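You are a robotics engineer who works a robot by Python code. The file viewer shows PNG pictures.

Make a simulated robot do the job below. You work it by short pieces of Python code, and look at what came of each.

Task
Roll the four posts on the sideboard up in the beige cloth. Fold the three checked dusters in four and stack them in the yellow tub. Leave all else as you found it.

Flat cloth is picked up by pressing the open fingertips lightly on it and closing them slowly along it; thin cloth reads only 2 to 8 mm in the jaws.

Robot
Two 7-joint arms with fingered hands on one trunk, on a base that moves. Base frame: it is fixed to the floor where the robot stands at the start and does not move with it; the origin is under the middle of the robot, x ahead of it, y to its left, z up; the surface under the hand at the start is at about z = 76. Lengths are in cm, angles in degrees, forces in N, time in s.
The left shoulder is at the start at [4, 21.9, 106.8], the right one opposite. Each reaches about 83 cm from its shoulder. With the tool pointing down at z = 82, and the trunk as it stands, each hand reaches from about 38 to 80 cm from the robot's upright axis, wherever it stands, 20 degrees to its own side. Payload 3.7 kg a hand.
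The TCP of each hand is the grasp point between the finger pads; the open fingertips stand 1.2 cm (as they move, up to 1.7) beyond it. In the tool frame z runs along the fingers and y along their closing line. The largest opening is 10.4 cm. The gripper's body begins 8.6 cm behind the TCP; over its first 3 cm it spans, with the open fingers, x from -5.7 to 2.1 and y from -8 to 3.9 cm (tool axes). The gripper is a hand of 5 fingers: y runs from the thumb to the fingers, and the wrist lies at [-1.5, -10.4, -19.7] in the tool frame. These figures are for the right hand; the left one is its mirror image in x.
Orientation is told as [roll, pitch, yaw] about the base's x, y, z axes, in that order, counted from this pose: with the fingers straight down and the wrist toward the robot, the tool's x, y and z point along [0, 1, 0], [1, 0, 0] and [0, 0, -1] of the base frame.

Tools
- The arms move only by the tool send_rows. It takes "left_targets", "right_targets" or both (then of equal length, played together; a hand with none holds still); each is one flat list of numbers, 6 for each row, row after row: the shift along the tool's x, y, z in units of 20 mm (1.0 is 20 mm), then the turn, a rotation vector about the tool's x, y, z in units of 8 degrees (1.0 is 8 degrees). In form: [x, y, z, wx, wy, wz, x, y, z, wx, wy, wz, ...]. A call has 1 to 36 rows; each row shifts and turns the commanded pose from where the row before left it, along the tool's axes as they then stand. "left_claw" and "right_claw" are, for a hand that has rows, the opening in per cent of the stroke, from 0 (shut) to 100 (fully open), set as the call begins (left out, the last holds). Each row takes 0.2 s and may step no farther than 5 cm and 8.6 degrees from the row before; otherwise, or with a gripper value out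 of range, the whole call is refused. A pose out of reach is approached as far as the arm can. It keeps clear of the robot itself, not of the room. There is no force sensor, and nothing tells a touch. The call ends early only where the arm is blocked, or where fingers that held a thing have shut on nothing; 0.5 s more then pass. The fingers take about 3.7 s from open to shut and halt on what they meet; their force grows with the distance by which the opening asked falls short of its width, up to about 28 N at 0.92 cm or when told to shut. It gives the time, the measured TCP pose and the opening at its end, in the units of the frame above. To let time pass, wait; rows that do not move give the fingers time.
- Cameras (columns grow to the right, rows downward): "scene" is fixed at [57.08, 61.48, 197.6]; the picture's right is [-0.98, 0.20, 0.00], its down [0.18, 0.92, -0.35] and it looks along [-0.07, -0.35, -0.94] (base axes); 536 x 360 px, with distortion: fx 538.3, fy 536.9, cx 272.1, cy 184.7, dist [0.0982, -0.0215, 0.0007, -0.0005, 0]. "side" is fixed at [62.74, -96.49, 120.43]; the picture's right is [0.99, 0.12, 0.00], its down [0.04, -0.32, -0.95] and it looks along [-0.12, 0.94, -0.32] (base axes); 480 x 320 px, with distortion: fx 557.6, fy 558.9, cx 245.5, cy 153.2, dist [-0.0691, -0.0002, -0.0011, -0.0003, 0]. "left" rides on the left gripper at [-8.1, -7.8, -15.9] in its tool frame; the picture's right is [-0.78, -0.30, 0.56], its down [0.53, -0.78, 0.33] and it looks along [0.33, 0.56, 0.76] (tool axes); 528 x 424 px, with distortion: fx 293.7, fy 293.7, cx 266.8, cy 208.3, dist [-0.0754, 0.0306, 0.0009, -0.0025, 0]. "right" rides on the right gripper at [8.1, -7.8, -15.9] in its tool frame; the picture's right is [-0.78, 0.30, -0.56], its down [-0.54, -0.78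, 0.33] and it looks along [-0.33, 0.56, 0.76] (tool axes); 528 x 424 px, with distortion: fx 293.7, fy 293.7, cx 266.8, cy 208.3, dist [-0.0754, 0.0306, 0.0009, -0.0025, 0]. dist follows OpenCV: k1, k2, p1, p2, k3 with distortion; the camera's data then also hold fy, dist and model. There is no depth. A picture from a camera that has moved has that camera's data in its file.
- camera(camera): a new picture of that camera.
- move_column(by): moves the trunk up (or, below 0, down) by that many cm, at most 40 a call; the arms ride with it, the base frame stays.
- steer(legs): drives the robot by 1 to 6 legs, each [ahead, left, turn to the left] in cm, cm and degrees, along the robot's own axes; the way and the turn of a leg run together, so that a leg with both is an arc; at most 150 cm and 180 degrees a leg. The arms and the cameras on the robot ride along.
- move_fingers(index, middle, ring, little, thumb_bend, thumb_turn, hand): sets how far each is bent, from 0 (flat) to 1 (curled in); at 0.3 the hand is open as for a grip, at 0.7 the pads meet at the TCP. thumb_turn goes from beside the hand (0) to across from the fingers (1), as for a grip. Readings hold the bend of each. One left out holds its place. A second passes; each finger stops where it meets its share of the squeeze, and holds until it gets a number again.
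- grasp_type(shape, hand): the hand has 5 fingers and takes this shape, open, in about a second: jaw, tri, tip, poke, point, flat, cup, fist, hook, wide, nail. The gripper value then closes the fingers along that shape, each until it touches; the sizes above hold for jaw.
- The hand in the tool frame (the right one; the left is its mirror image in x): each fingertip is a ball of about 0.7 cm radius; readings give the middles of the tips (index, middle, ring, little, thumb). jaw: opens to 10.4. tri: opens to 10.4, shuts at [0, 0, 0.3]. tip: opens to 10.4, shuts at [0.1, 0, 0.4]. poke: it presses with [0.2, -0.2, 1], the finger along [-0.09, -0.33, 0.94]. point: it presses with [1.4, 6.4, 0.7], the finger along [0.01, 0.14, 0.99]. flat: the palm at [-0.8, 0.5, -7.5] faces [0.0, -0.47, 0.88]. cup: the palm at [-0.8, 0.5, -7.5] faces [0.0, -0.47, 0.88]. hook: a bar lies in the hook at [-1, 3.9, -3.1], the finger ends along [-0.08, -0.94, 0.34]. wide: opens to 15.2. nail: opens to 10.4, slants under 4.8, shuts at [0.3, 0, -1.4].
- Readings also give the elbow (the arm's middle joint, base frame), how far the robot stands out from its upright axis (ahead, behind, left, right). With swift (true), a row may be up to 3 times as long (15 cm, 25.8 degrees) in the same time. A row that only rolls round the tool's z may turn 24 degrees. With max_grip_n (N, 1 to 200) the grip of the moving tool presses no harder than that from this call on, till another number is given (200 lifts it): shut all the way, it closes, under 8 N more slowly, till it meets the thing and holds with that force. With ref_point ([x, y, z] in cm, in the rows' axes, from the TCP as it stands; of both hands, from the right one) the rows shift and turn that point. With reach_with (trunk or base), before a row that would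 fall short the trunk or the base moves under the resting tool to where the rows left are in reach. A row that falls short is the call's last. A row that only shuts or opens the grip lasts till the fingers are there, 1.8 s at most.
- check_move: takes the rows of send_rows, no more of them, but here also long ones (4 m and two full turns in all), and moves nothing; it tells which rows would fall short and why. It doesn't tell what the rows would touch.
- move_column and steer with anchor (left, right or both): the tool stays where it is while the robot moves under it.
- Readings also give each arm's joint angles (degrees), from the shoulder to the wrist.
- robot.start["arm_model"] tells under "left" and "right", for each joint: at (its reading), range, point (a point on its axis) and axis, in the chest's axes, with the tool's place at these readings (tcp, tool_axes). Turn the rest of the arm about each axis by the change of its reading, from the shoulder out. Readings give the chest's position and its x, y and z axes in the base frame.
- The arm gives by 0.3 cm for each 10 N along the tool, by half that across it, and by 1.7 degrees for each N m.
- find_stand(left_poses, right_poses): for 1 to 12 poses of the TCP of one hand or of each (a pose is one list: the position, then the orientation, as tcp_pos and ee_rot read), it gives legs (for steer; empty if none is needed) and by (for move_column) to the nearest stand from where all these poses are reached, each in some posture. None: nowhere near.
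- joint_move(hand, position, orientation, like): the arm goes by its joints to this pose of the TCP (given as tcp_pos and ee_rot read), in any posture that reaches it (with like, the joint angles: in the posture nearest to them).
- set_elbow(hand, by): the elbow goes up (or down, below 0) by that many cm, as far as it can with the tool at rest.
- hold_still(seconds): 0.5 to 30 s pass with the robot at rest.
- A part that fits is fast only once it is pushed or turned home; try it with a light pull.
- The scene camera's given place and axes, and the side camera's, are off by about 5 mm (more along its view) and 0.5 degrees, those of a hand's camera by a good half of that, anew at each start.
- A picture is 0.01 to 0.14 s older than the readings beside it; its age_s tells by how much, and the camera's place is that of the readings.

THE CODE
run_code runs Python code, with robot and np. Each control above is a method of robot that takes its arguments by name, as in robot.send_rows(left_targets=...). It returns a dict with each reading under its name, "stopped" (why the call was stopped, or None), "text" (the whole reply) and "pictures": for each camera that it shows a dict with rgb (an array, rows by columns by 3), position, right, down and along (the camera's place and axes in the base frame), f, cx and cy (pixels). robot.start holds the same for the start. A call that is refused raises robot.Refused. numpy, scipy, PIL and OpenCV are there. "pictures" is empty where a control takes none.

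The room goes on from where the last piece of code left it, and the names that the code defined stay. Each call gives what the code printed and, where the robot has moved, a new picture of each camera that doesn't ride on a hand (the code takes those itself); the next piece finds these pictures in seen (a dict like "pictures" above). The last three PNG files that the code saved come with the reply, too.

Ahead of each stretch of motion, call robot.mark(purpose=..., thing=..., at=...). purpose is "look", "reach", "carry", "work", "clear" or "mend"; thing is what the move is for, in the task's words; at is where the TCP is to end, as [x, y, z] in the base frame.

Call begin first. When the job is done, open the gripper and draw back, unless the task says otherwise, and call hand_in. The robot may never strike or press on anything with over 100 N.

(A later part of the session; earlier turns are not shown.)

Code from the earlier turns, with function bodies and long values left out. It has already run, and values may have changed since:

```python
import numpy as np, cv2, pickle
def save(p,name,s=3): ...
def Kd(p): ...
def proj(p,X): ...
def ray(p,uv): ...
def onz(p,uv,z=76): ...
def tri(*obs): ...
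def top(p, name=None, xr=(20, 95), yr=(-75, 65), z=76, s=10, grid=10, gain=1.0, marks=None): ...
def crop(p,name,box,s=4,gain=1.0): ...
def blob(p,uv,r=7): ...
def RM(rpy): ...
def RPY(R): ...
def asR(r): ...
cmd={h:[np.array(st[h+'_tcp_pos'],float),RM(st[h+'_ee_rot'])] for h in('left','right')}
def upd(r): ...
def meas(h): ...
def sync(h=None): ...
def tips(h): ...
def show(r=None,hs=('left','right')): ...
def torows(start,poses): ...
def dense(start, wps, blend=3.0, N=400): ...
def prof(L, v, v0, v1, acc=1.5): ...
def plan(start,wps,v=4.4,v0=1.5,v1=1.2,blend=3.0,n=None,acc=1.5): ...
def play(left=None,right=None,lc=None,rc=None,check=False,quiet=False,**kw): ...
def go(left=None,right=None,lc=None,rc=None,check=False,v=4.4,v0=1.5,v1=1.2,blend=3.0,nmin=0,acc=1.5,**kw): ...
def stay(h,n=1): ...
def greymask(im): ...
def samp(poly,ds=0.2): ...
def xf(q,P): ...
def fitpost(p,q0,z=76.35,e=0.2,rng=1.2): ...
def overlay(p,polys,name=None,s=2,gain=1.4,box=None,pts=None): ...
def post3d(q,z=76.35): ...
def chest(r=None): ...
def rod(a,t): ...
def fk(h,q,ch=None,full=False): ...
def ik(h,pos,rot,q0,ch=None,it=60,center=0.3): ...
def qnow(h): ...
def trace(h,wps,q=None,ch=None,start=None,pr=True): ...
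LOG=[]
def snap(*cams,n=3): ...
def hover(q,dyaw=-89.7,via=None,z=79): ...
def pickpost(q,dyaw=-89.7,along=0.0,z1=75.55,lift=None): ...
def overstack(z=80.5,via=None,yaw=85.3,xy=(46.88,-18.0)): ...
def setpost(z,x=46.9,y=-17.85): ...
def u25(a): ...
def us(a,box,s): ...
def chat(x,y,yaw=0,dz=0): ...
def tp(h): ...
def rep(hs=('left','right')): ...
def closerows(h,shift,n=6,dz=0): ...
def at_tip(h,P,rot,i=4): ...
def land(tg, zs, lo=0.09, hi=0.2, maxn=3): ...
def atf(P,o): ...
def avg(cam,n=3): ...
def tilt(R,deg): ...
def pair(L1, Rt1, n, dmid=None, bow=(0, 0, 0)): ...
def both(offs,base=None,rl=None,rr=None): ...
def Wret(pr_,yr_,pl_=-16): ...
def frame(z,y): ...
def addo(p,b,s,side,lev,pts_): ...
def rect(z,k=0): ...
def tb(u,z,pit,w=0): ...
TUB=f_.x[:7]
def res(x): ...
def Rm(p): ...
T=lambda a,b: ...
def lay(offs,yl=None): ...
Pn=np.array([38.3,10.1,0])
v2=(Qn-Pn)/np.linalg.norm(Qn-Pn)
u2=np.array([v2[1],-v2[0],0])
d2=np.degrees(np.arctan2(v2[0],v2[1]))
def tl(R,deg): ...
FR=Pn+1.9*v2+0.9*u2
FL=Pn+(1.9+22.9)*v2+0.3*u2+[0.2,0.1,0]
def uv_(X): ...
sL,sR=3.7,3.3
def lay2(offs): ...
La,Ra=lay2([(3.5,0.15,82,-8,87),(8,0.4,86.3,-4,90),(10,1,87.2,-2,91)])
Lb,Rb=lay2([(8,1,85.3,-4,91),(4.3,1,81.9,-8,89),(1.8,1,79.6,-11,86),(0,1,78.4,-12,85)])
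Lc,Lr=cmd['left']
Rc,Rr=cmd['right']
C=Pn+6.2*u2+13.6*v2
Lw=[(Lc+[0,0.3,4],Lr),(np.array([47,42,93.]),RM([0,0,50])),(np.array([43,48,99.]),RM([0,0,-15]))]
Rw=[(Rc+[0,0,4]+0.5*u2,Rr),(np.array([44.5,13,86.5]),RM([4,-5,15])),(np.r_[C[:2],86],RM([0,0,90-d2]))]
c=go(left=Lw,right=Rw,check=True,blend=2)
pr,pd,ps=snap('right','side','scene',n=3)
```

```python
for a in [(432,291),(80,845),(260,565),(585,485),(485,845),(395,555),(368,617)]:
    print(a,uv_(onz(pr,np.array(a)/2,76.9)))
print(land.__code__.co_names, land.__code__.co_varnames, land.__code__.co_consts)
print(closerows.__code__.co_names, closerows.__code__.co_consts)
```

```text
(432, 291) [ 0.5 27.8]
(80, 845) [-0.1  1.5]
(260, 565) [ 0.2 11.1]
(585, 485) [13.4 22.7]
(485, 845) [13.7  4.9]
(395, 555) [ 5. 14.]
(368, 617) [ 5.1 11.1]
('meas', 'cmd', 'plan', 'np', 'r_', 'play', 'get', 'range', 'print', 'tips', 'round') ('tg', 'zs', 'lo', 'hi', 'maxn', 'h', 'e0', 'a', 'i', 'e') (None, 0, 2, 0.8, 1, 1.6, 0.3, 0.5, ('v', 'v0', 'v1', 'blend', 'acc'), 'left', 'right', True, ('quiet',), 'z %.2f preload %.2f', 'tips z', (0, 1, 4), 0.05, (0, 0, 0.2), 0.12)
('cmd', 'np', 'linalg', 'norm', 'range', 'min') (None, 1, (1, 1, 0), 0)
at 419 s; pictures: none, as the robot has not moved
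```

```python
C=Pn+6.4*u2+13.55*v2
RR=RM([0,-0.8,90-d2])
robot.mark(purpose='reach',thing='red checked duster, second fold',at=[float(C[0]),float(C[1]),77.1])
land({'right':(C[:2],RR)},{'right':77.0})
rep(('right',))
```

```text
right z 77.23 preload 0.29 tips z [76.8  76.99 76.88]
right z 77.27 preload 0.16 tips z [76.84 76.88 77.04]
    right tips [[0.77, 3.88, 0.47], [-0.87, 3.92, 0.44], [0.0, -3.97, 0.18]] world z [76.84 76.88 77.04]
at 422 s; pictures: scene, side
```

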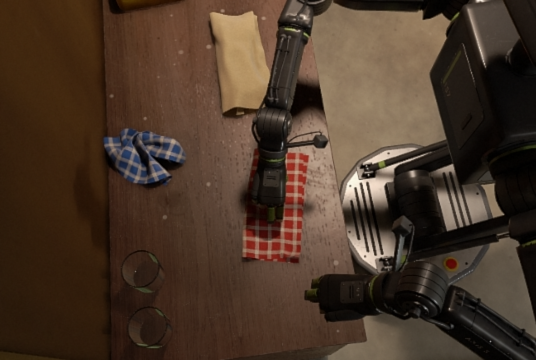

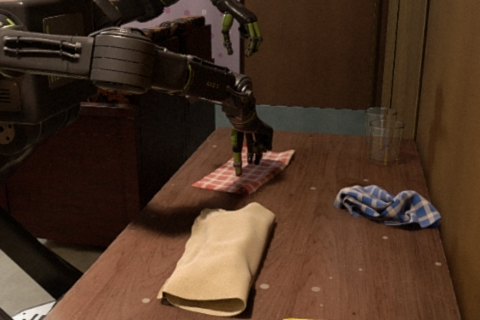

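```python
p0,R0_=cmd['right']
rows=[(p0+[0,0,0.04*min(1,(i+1)/8)],R0_) for i in range(13)]
robot.mark(purpose='work',thing='red checked duster, second fold',at=[float(x) for x in p0.round(1)])
r=play(None,rows,rc=0,max_grip_n=12)
rep(('right',))
pr,pd,ps=snap('right','side','scene',n=2)
crop(pr,'r.png',(0,0,528,424),s=2,gain=1.3)
crop(pd,'d.png',(170,110,320,210),s=7,gain=1.4)
top(ps,'t.png',xr=(30,65),yr=(0,45),z=76.8,s=22,grid=5,gain=1.3)
```

```text
t 427.4 stopped None base [0.46, 16.73, -4.5] chest z 106.71
  right [48.33, 21.25, 77.25] [-0.1, -0.4, 73.4] gap 0.0 err [ 0.07 -0.05  0.04] q [89.5, 14.7, -107.6, 84.8, 99.1, -35.2, -12.8] elb [33.19, -14.1, 105.9]
    right tips [[0.85, -0.16, 0.26], [-0.91, -0.1, 0.29], [0.1, -1.56, 0.34]] world z [76.99 76.96 76.9 ]
at 427 s; pictures: scene, side, r.png, d.png, t.png
```

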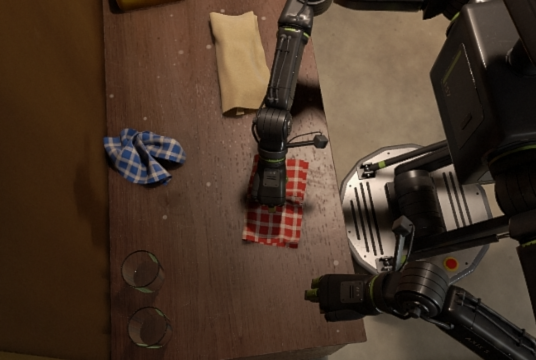

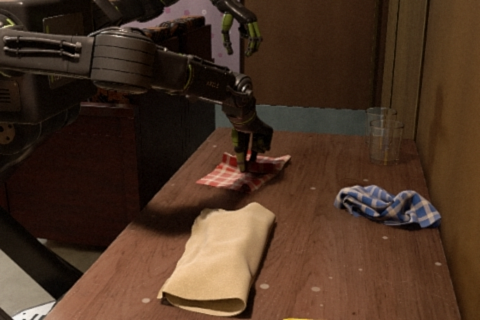

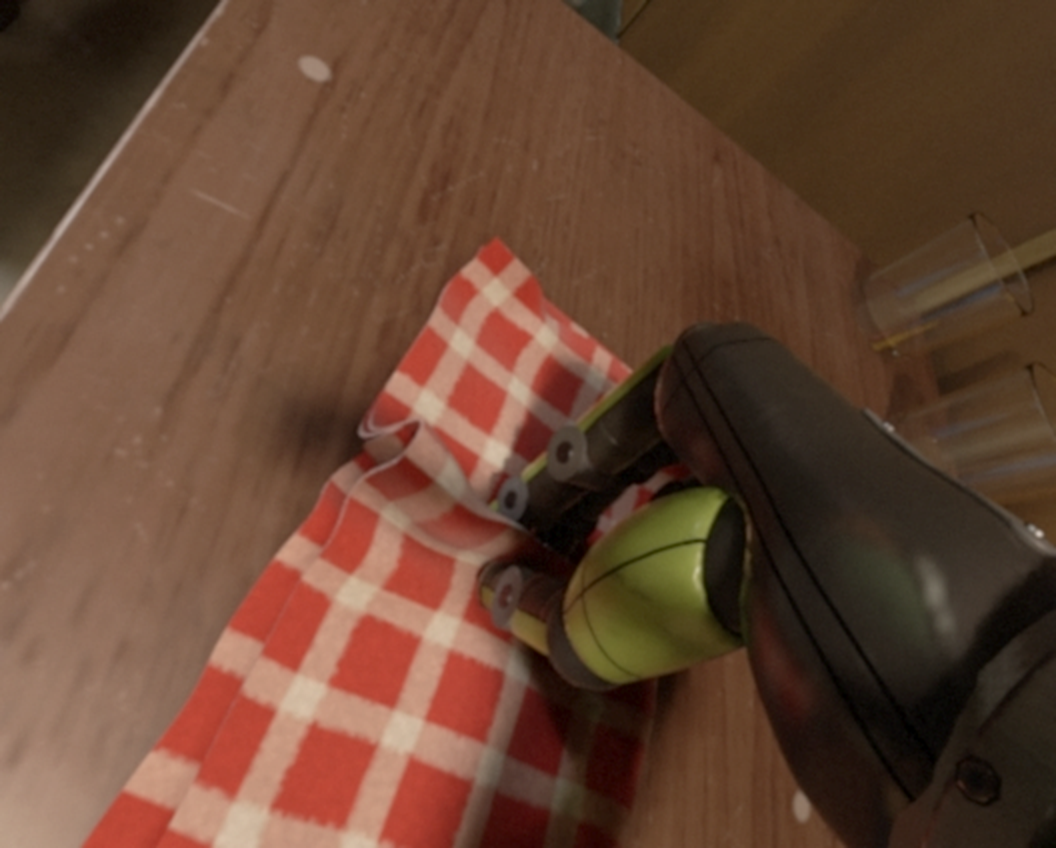

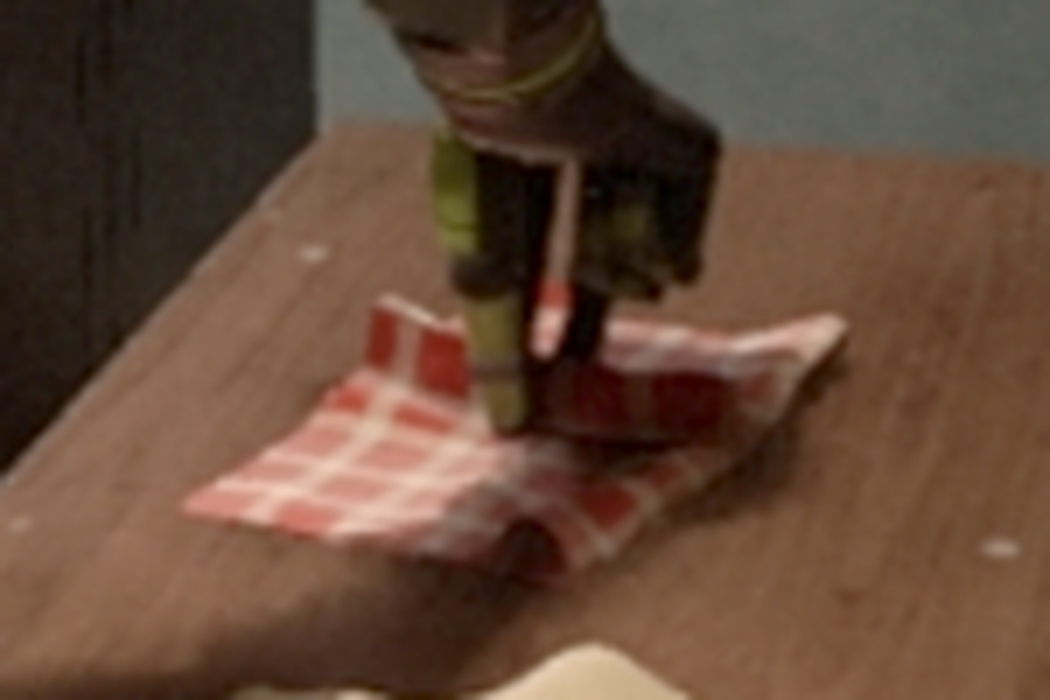

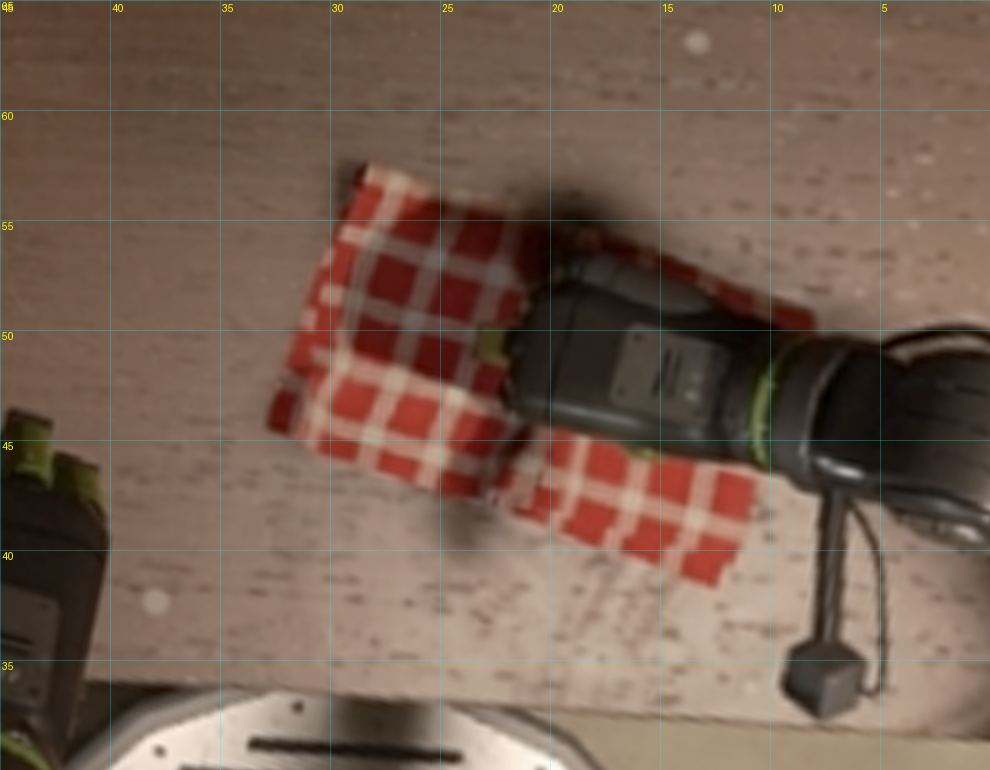

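```python
p0,R0_=cmd['right']
robot.mark(purpose='work',thing='red checked duster, second fold',at=[50,19.5,95])
r=go(right=[(p0+[0,0,11],R0_),(np.array([49.5,19.8,95]),RM([0,-1,68]))],v=2.4,v0=0.8,blend=2)
pr,pd,pl=snap('right','side','left',n=2)
crop(pr,'r.png',(100,100,428,424),s=3,gain=1.3)
crop(pd,'d.png',(170,40,320,190),s=6,gain=1.5)
crop(pl,'l.png',(264,100,528,364),s=3,gain=1.3)
```

```text
t 429.7 stopped None base [0.46, 16.73, -4.5] chest z 106.61
  right [49.51, 19.81, 94.87] [0.1, -0.9, 67.9] gap 0.0 err [ 0.01  0.01 -0.13] q [107.3, 18.4, -99.6, 86.8, 111.2, -49.3, -7.5] elb [31.41, -15.9, 115.49]
at 430 s; pictures: scene, side, r.png, d.png, l.png
```

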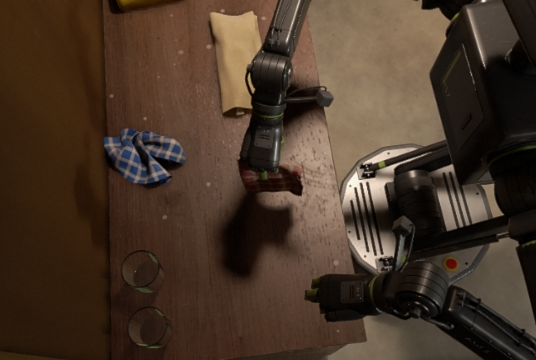

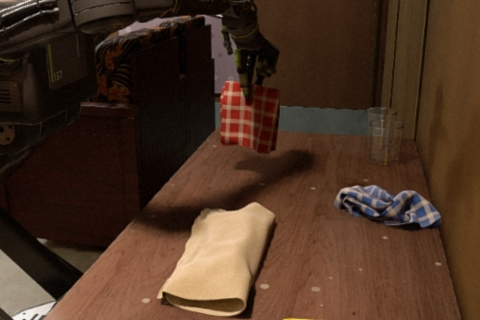

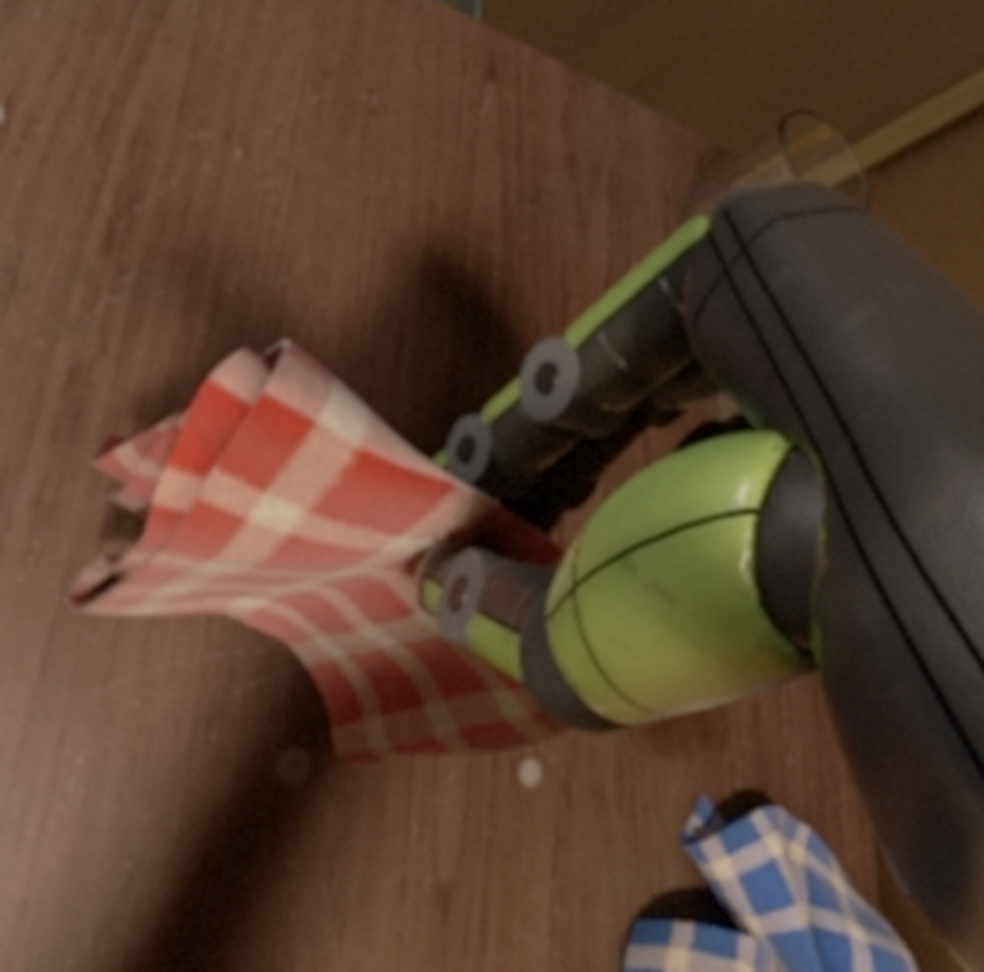

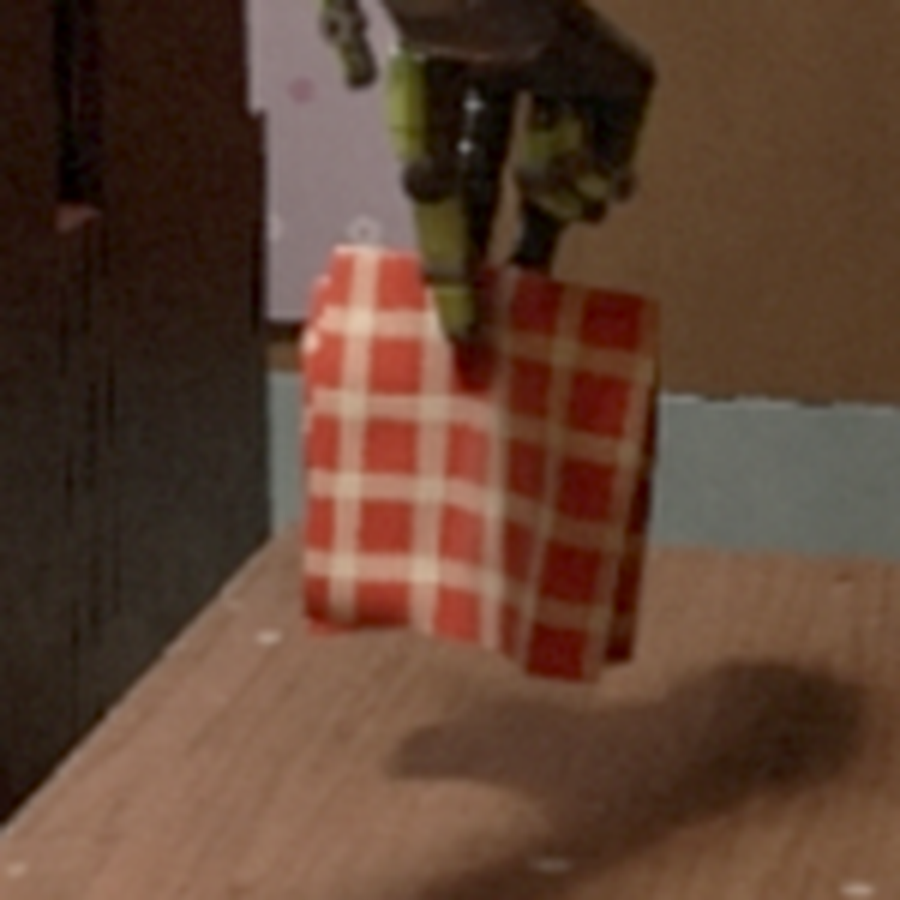

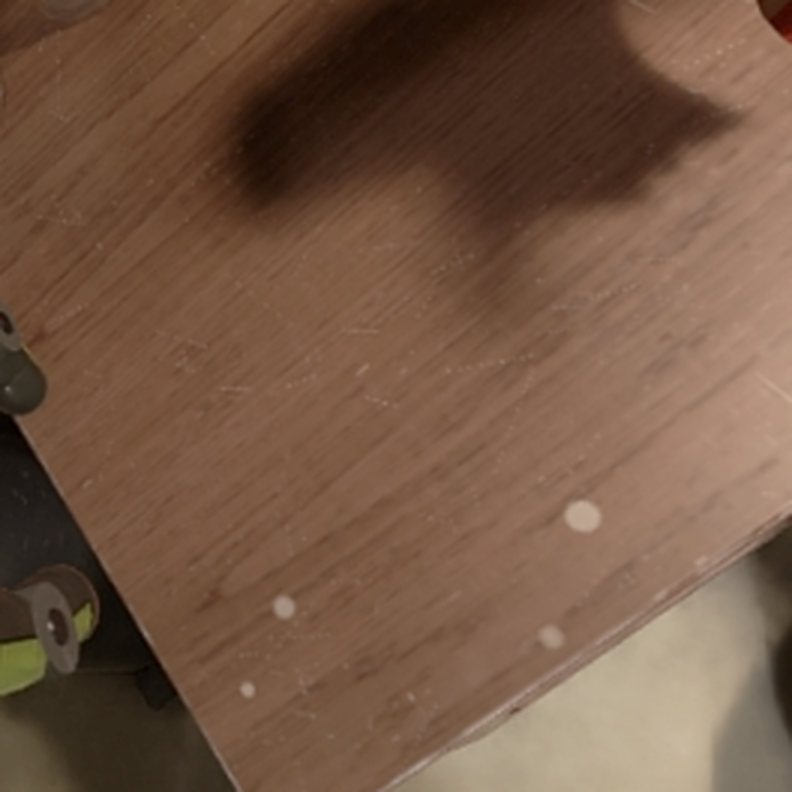

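```python
robot.mark(purpose='carry',thing='red checked duster to the yellow tub',at=[73,-51.5,81])
r=go(right=[(np.array([55,8,98.5]),RM([0,-2,48])),(np.array([62.5,-13.5,100]),RM([0,-3,3]))],v=3.6,blend=4)
r=robot.steer(legs=[[0,-38,0]]); upd(r); sync(); show()
pr,ps=snap('right','scene',n=3)
overlay(pr,[rect(82.2),rect(78,0)],'r.png',s=2,gain=1.2)
```

```text
t 433.1 stopped None base [0.46, 16.73, -4.5] chest z 106.71
  right [62.44, -13.53, 99.91] [-0.2, -2.9, 2.9] gap 0.0 err [-0.06 -0.03 -0.09] q [118.8, 40.6, -115.1, 74.9, 94.4, -54.1, 28.0] elb [23.71, -26.39, 118.2]
t 435.7 stopped None base [-2.65, -20.82, -4.1] chest z 106.73
  left [40.11, 10.53, 98.95] [-0.2, 0.0, -14.8] gap 3.72 err [0. 0. 0.] q [133.8, 86.5, -109.6, 122.6, 88.9, -75.6, 27.1] elb [8.62, 31.63, 108.91]
  right [59.69, -50.97, 100.0] [-0.3, -2.9, 3.2] gap 0.0 err [0. 0. 0.] q [118.8, 40.6, -115.1, 74.9, 94.4, -54.1, 27.9] elb [21.0, -64.19, 118.19]
at 437 s; pictures: scene, side, r.png
```

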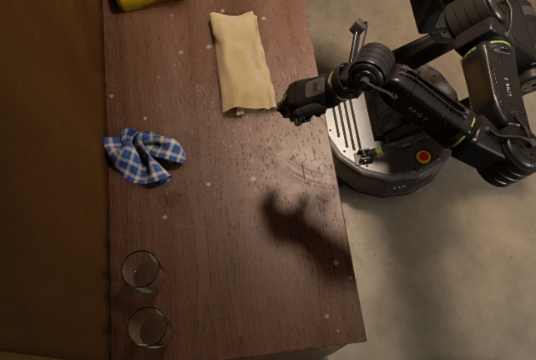

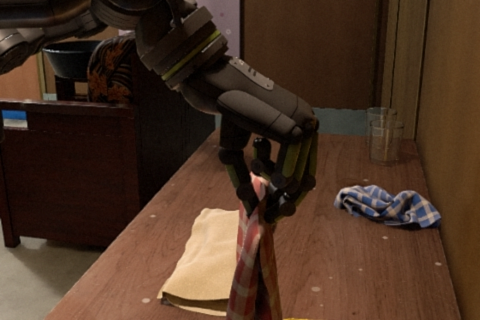

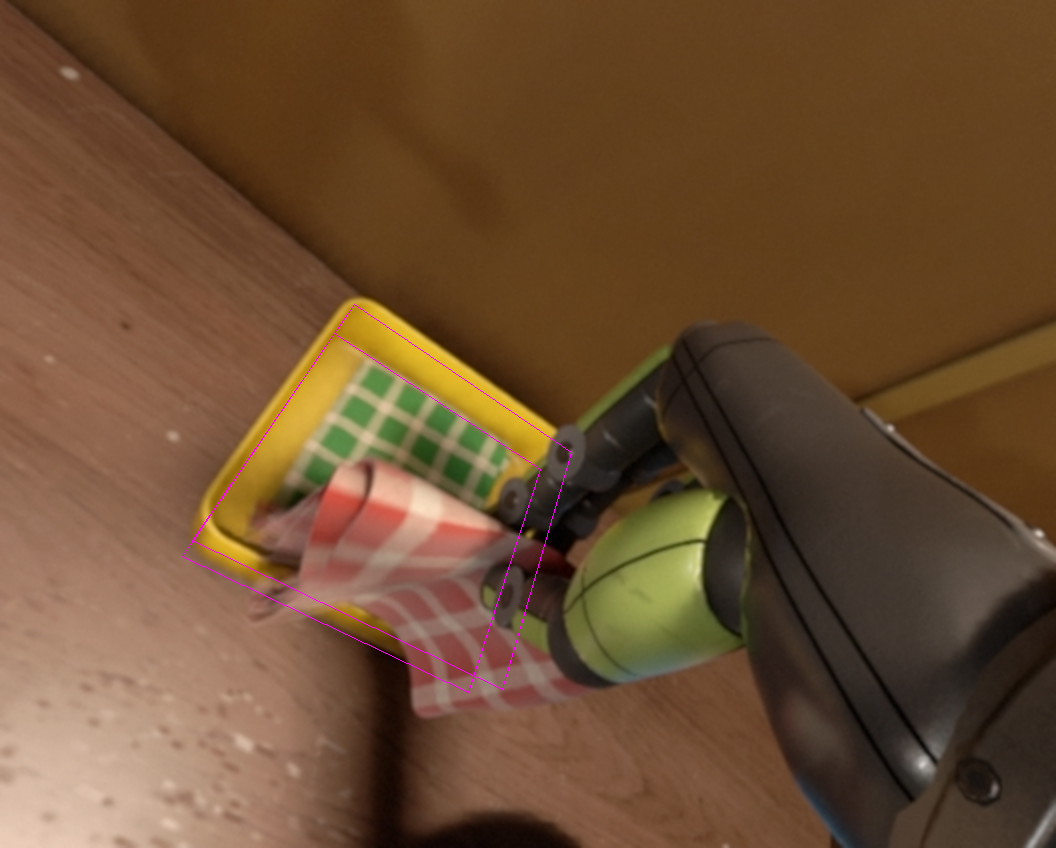

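```python
print(TUB, rect(82.2).round(1))
crop(pr,'r.png',(85,135,315,365),s=5,gain=1.2)
for a in [(357,296),(196,525),(400,660),(565,430),(275,398)]: print(a,onz(pr,np.array(a)/2,82.2).round(1))
for a in [(370,360),(515,455),(283,480)]: print('green',onz(pr,np.array(a)/2,77.5).round(1))
for a in [(252,612),(418,714),(255,520)]: print('red',[onz(pr,np.array(a)/2,z).round(1) for z in (88,89)])
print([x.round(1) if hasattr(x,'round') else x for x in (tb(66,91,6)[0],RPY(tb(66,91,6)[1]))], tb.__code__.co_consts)
```

```text
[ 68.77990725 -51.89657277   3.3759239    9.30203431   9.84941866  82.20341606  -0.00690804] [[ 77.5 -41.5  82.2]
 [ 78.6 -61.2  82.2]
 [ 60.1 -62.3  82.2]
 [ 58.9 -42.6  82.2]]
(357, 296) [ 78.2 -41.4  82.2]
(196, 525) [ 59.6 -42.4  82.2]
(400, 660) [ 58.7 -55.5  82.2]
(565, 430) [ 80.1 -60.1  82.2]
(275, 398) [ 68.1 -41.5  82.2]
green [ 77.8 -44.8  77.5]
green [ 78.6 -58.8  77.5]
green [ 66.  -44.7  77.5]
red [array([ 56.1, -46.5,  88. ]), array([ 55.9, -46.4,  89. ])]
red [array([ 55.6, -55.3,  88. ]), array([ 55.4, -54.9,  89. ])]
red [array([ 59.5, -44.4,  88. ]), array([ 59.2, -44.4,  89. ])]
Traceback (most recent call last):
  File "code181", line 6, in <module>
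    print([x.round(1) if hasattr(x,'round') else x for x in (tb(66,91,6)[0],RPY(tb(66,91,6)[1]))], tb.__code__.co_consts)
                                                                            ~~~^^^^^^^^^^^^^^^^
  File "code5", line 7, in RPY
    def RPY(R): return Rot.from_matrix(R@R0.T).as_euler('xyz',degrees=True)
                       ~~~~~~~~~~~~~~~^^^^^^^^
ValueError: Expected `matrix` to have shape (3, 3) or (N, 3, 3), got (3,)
at 437 s; pictures: r.png
```

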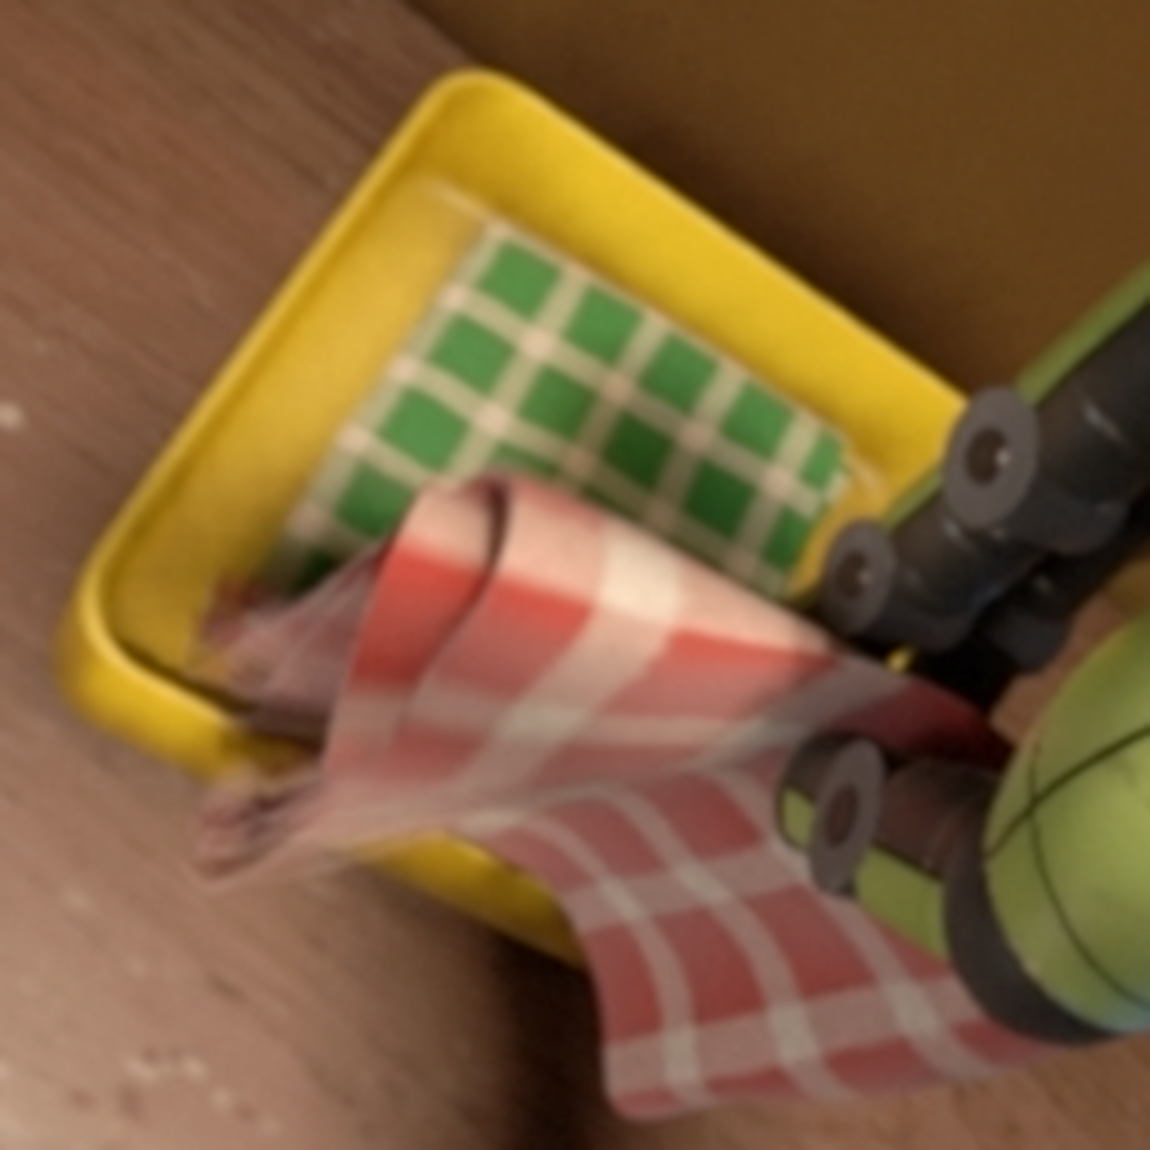

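```python
bx=(85,135,315,365)
cs,sn=np.cos(np.radians(TUB[2])),np.sin(np.radians(TUB[2]))
def tubc(X): d=X[:2]-TUB[:2]; return np.array([d[0]*cs+d[1]*sn,-d[0]*sn+d[1]*cs]).round(1)
for a in [(122,535),(272,323),(400,140),(560,115),(760,257),(950,398),(140,680),(220,725),(480,850),(545,895)]:
    print(a,tubc(onz(pr,us(a,bx,5),82.2)))
for a in [(495,222),(850,440),(290,530),(790,590)]: print('green',tubc(onz(pr,us(a,bx,5),77.8)))
print(tb(66,91,6),tb(73.4,79.9,-15))
```

```text
(122, 535) [-6.1 10.3]
(272, 323) [ 0.  10.3]
(400, 140) [ 6.6 10.3]
(560, 115) [10.4  7.2]
(760, 257) [10.3  0.1]
(950, 398) [10.  -7.4]
(140, 680) [-8.7  8.4]
(220, 725) [-8.7  6.6]
(480, 850) [-8.7  0.3]
(545, 895) [-8.9 -1.5]
green [9.2 6.9]
green [ 9.7 -6.6]
green [-2.4  7.2]
green [ 3.7 -6.4]
(array([ 66.00482408, -52.06027289,  91.        ]), [0, 6, np.float64(3.3759238980102895)]) (array([ 73.39198257, -51.62450982,  79.9       ]), [0, -15, np.float64(3.3759238980102895)])
at 437 s; pictures: none, as the robot has not moved
```

```python
TUB=np.array(TUB,float); TUB[0]+=0.8*cs-0.35*sn; TUB[1]+=0.8*sn+0.35*cs
def tb2(du,z,pit,w=0): return (np.array([TUB[0]+du*cs-w*sn,TUB[1]+du*sn+w*cs,z]),RM([0,pit,TUB[2]]))
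W1=[tb2(-3.0,97,2),tb2(-2.6,93,5),tb2(-5.0,91.2,13)]
W2=[tb2(-4.9,89.3,13),tb2(-1.2,87.9,3),tb2(2.0,84.9,-6),tb2(3.9,81.9,-13),tb2(4.4,80.8,-15)]
c=go(right=W1+W2,v=1.8,blend=1.5,check=True)
if 'short' not in c['text']:
    robot.mark(purpose='carry',thing='red checked duster into the yellow tub',at=[float(x) for x in W2[-1][0].round(1)])
    r=go(right=W1,v=2.2,blend=1.5)
    pr,pd=snap('right','side',n=2)
    crop(pr,'r.png',(0,50,400,424),s=2.5,gain=1.2)
```

```text
every row is in reach
right fingertips at the last pose, as now bent (base frame): [[73.9, -50.5, 80.5], [74.0, -52.3, 80.4], [71.9, -54.0, 87.0], [71.8, -55.2, 87.5], [72.5, -51.5, 80.1]]
t 439.6 stopped None base [-2.66, -20.85, -4.1] chest z 106.71
  right [64.57, -51.98, 91.16] [0.1, 12.9, 3.4] gap 0.0 err [ 0.   -0.19 -0.04] q [99.7, 19.3, -106.1, 28.9, 105.4, -67.6, 1.0] elb [29.3, -54.2, 111.4]
at 440 s; pictures: scene, side, r.png
```

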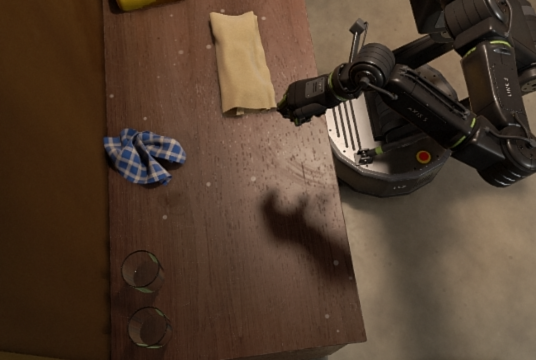

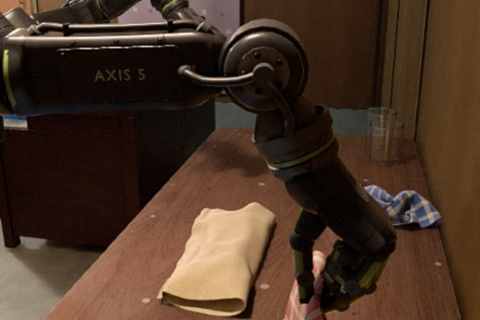

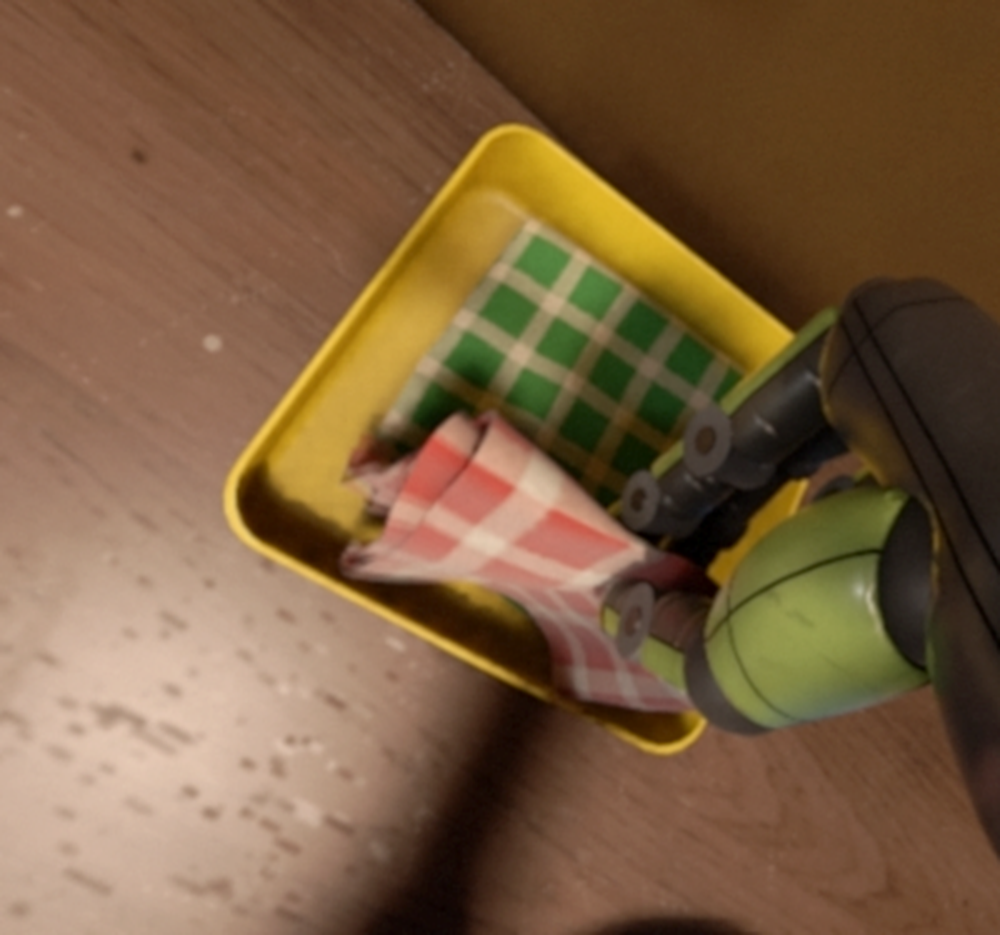

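```python
r=go(right=W2,v=1.7,blend=1.5,v1=0.8)
pr=snap('right',n=3); pr=pr[0] if isinstance(pr,(list,tuple)) else pr
crop(pr,'r.png',(0,0,528,424),s=2,gain=1.2)
top(pr,'t.png',xr=(55,85),yr=(-66,-36),z=78.8,s=30,grid=5,gain=1.2)
```

```text
t 446.8 stopped None base [-2.66, -20.85, -4.1] chest z 106.71
  right [74.01, -51.44, 80.72] [0.0, -15.1, 3.3] gap 0.0 err [ 0.06 -0.2  -0.08] q [83.2, 16.7, -102.2, 23.0, 103.5, -26.3, -3.5] elb [29.91, -52.81, 102.71]
at 447 s; pictures: scene, side, r.png, t.png
```

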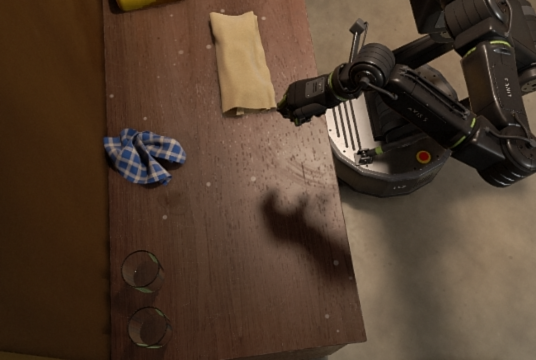

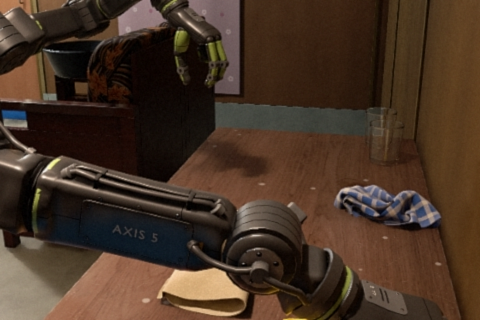

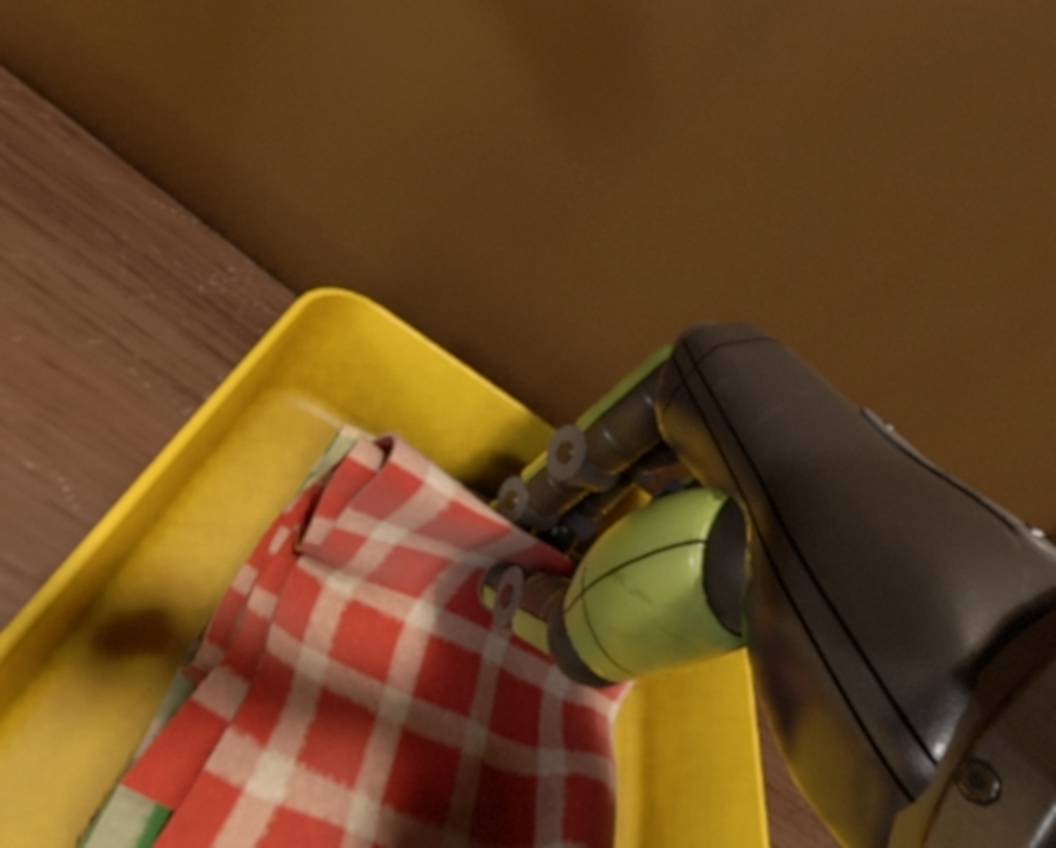

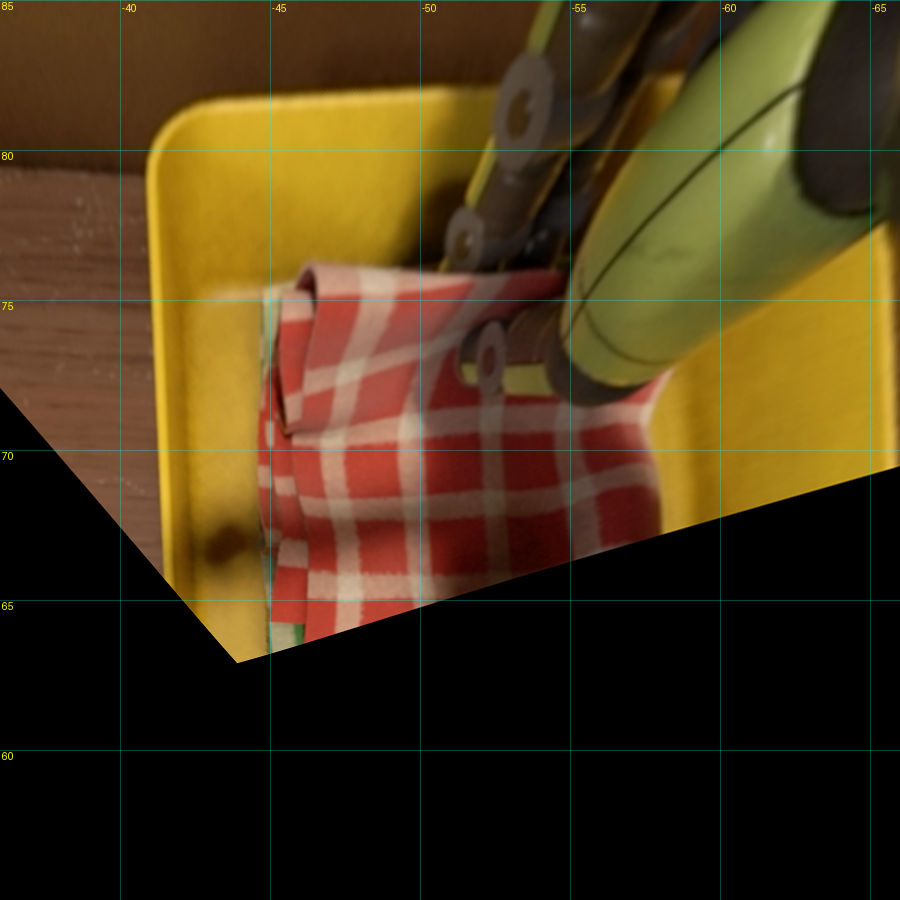

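```python
robot.mark(purpose='clear',thing='red checked duster',at=[float(x) for x in tb2(-2,93,-8)[0].round(1)])
r=play(None,stay('right',7),rc=32)
r=go(right=[tb2(4.6,83,-15),tb2(2.2,89,-10),tb2(-5,95,-3)],v=3,v0=0.9,blend=2)
pr=snap('right',n=3); pr=pr[0] if isinstance(pr,(list,tuple)) else pr
crop(pr,'r.png',(50,100,330,380),s=4,gain=1.2)
top(pr,'t.png',xr=(55,85),yr=(-66,-36),z=78.8,s=30,grid=5,gain=1.2)
```

```text
t 449.9 stopped None base [-2.66, -20.85, -4.1] chest z 106.71
  right [74.01, -51.44, 80.74] [0.0, -15.1, 3.3] gap 3.38 err [ 0.06 -0.2  -0.06] q [83.2, 16.7, -102.3, 23.0, 103.5, -26.3, -3.5] elb [29.91, -52.81, 102.71]
t 451.9 stopped None base [-2.66, -20.85, -4.1] chest z 106.69
  right [64.55, -52.01, 94.99] [0.1, -3.1, 3.2] gap 3.38 err [-0.02 -0.22 -0.01] q [110.3, 33.8, -116.1, 60.3, 99.2, -47.7, 19.7] elb [24.5, -61.39, 115.4]
at 452 s; pictures: scene, side, r.png, t.png
```

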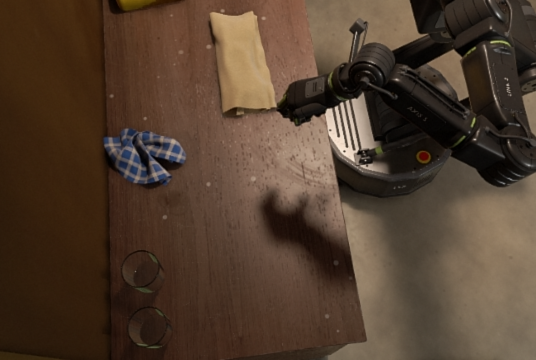

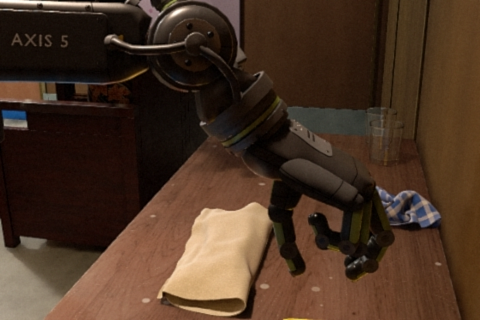

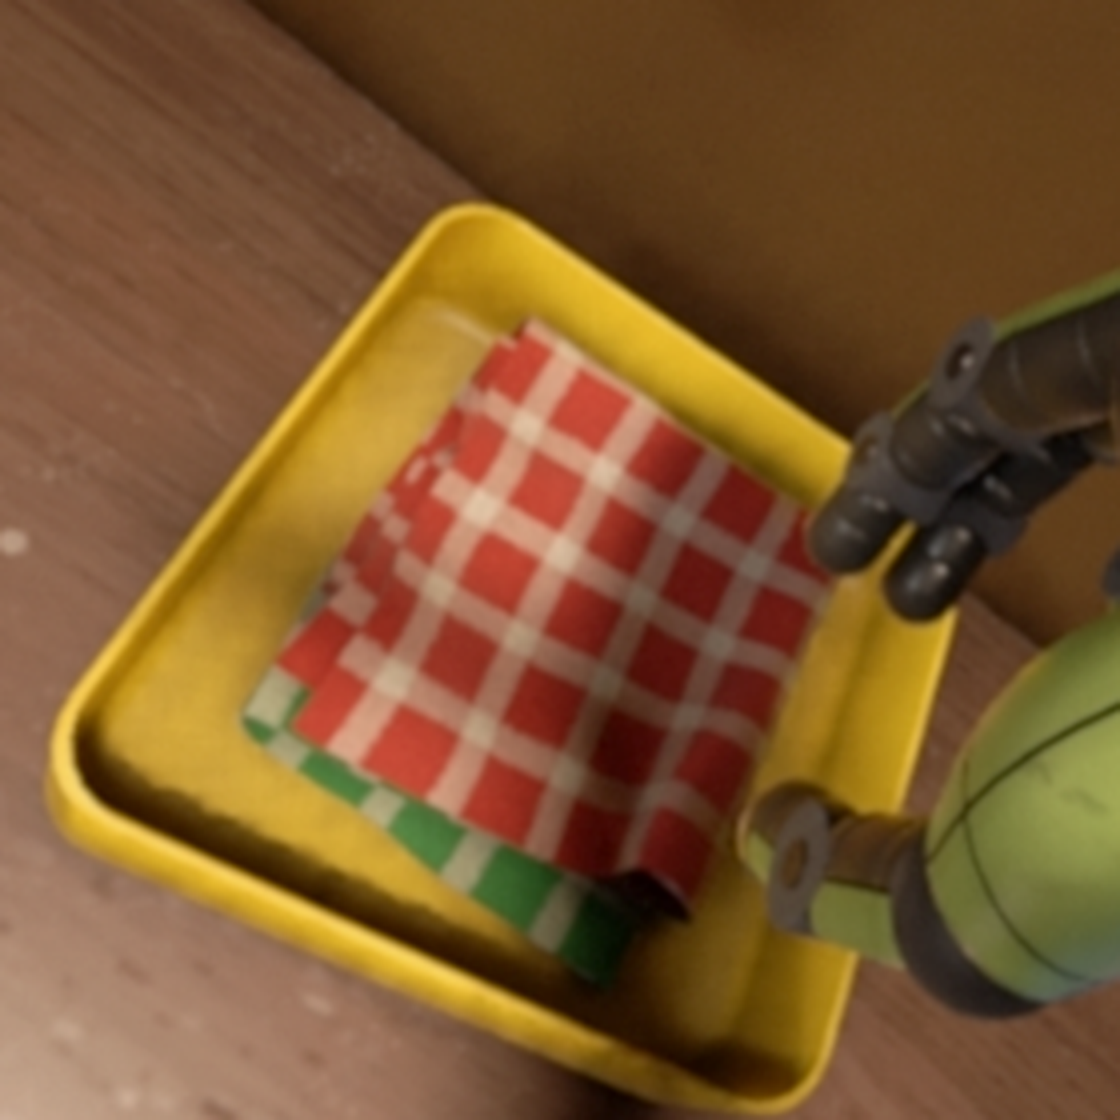

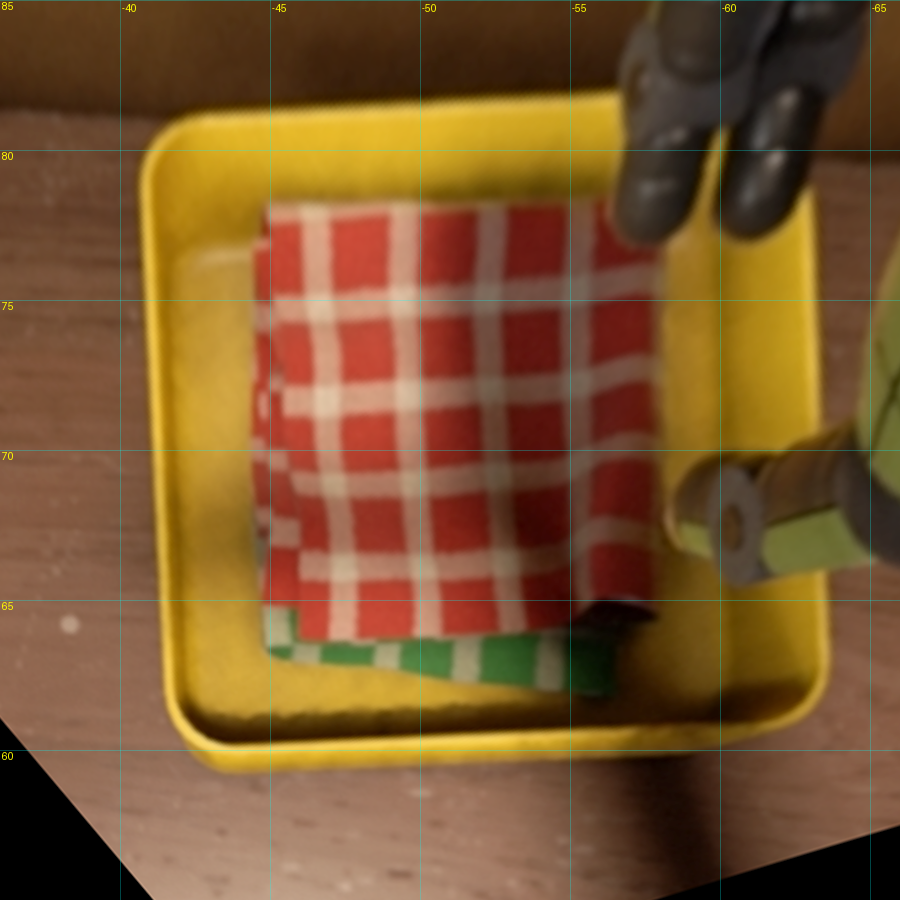

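```python
pl,pd,ps=snap('left','side','scene',n=6)
c_=proj(pl,[76,3,77]); print(c_)
bl=(int(c_[0]-60),int(c_[1]-55),int(c_[0]+60),int(c_[1]+55)); print(bl)
crop(pl,'l.png',bl,s=9,gain=1.3)
top(ps,'t.png',xr=(62,90),yr=(-11,17),z=77,s=36,grid=5,gain=1.4)
crop(pd,'d.png',(325,170,450,240),s=9,gain=1.6)
```

```text
[264.50320599 125.3199273 ]
(204, 70, 324, 180)
at 452 s; pictures: l.png, t.png, d.png
```

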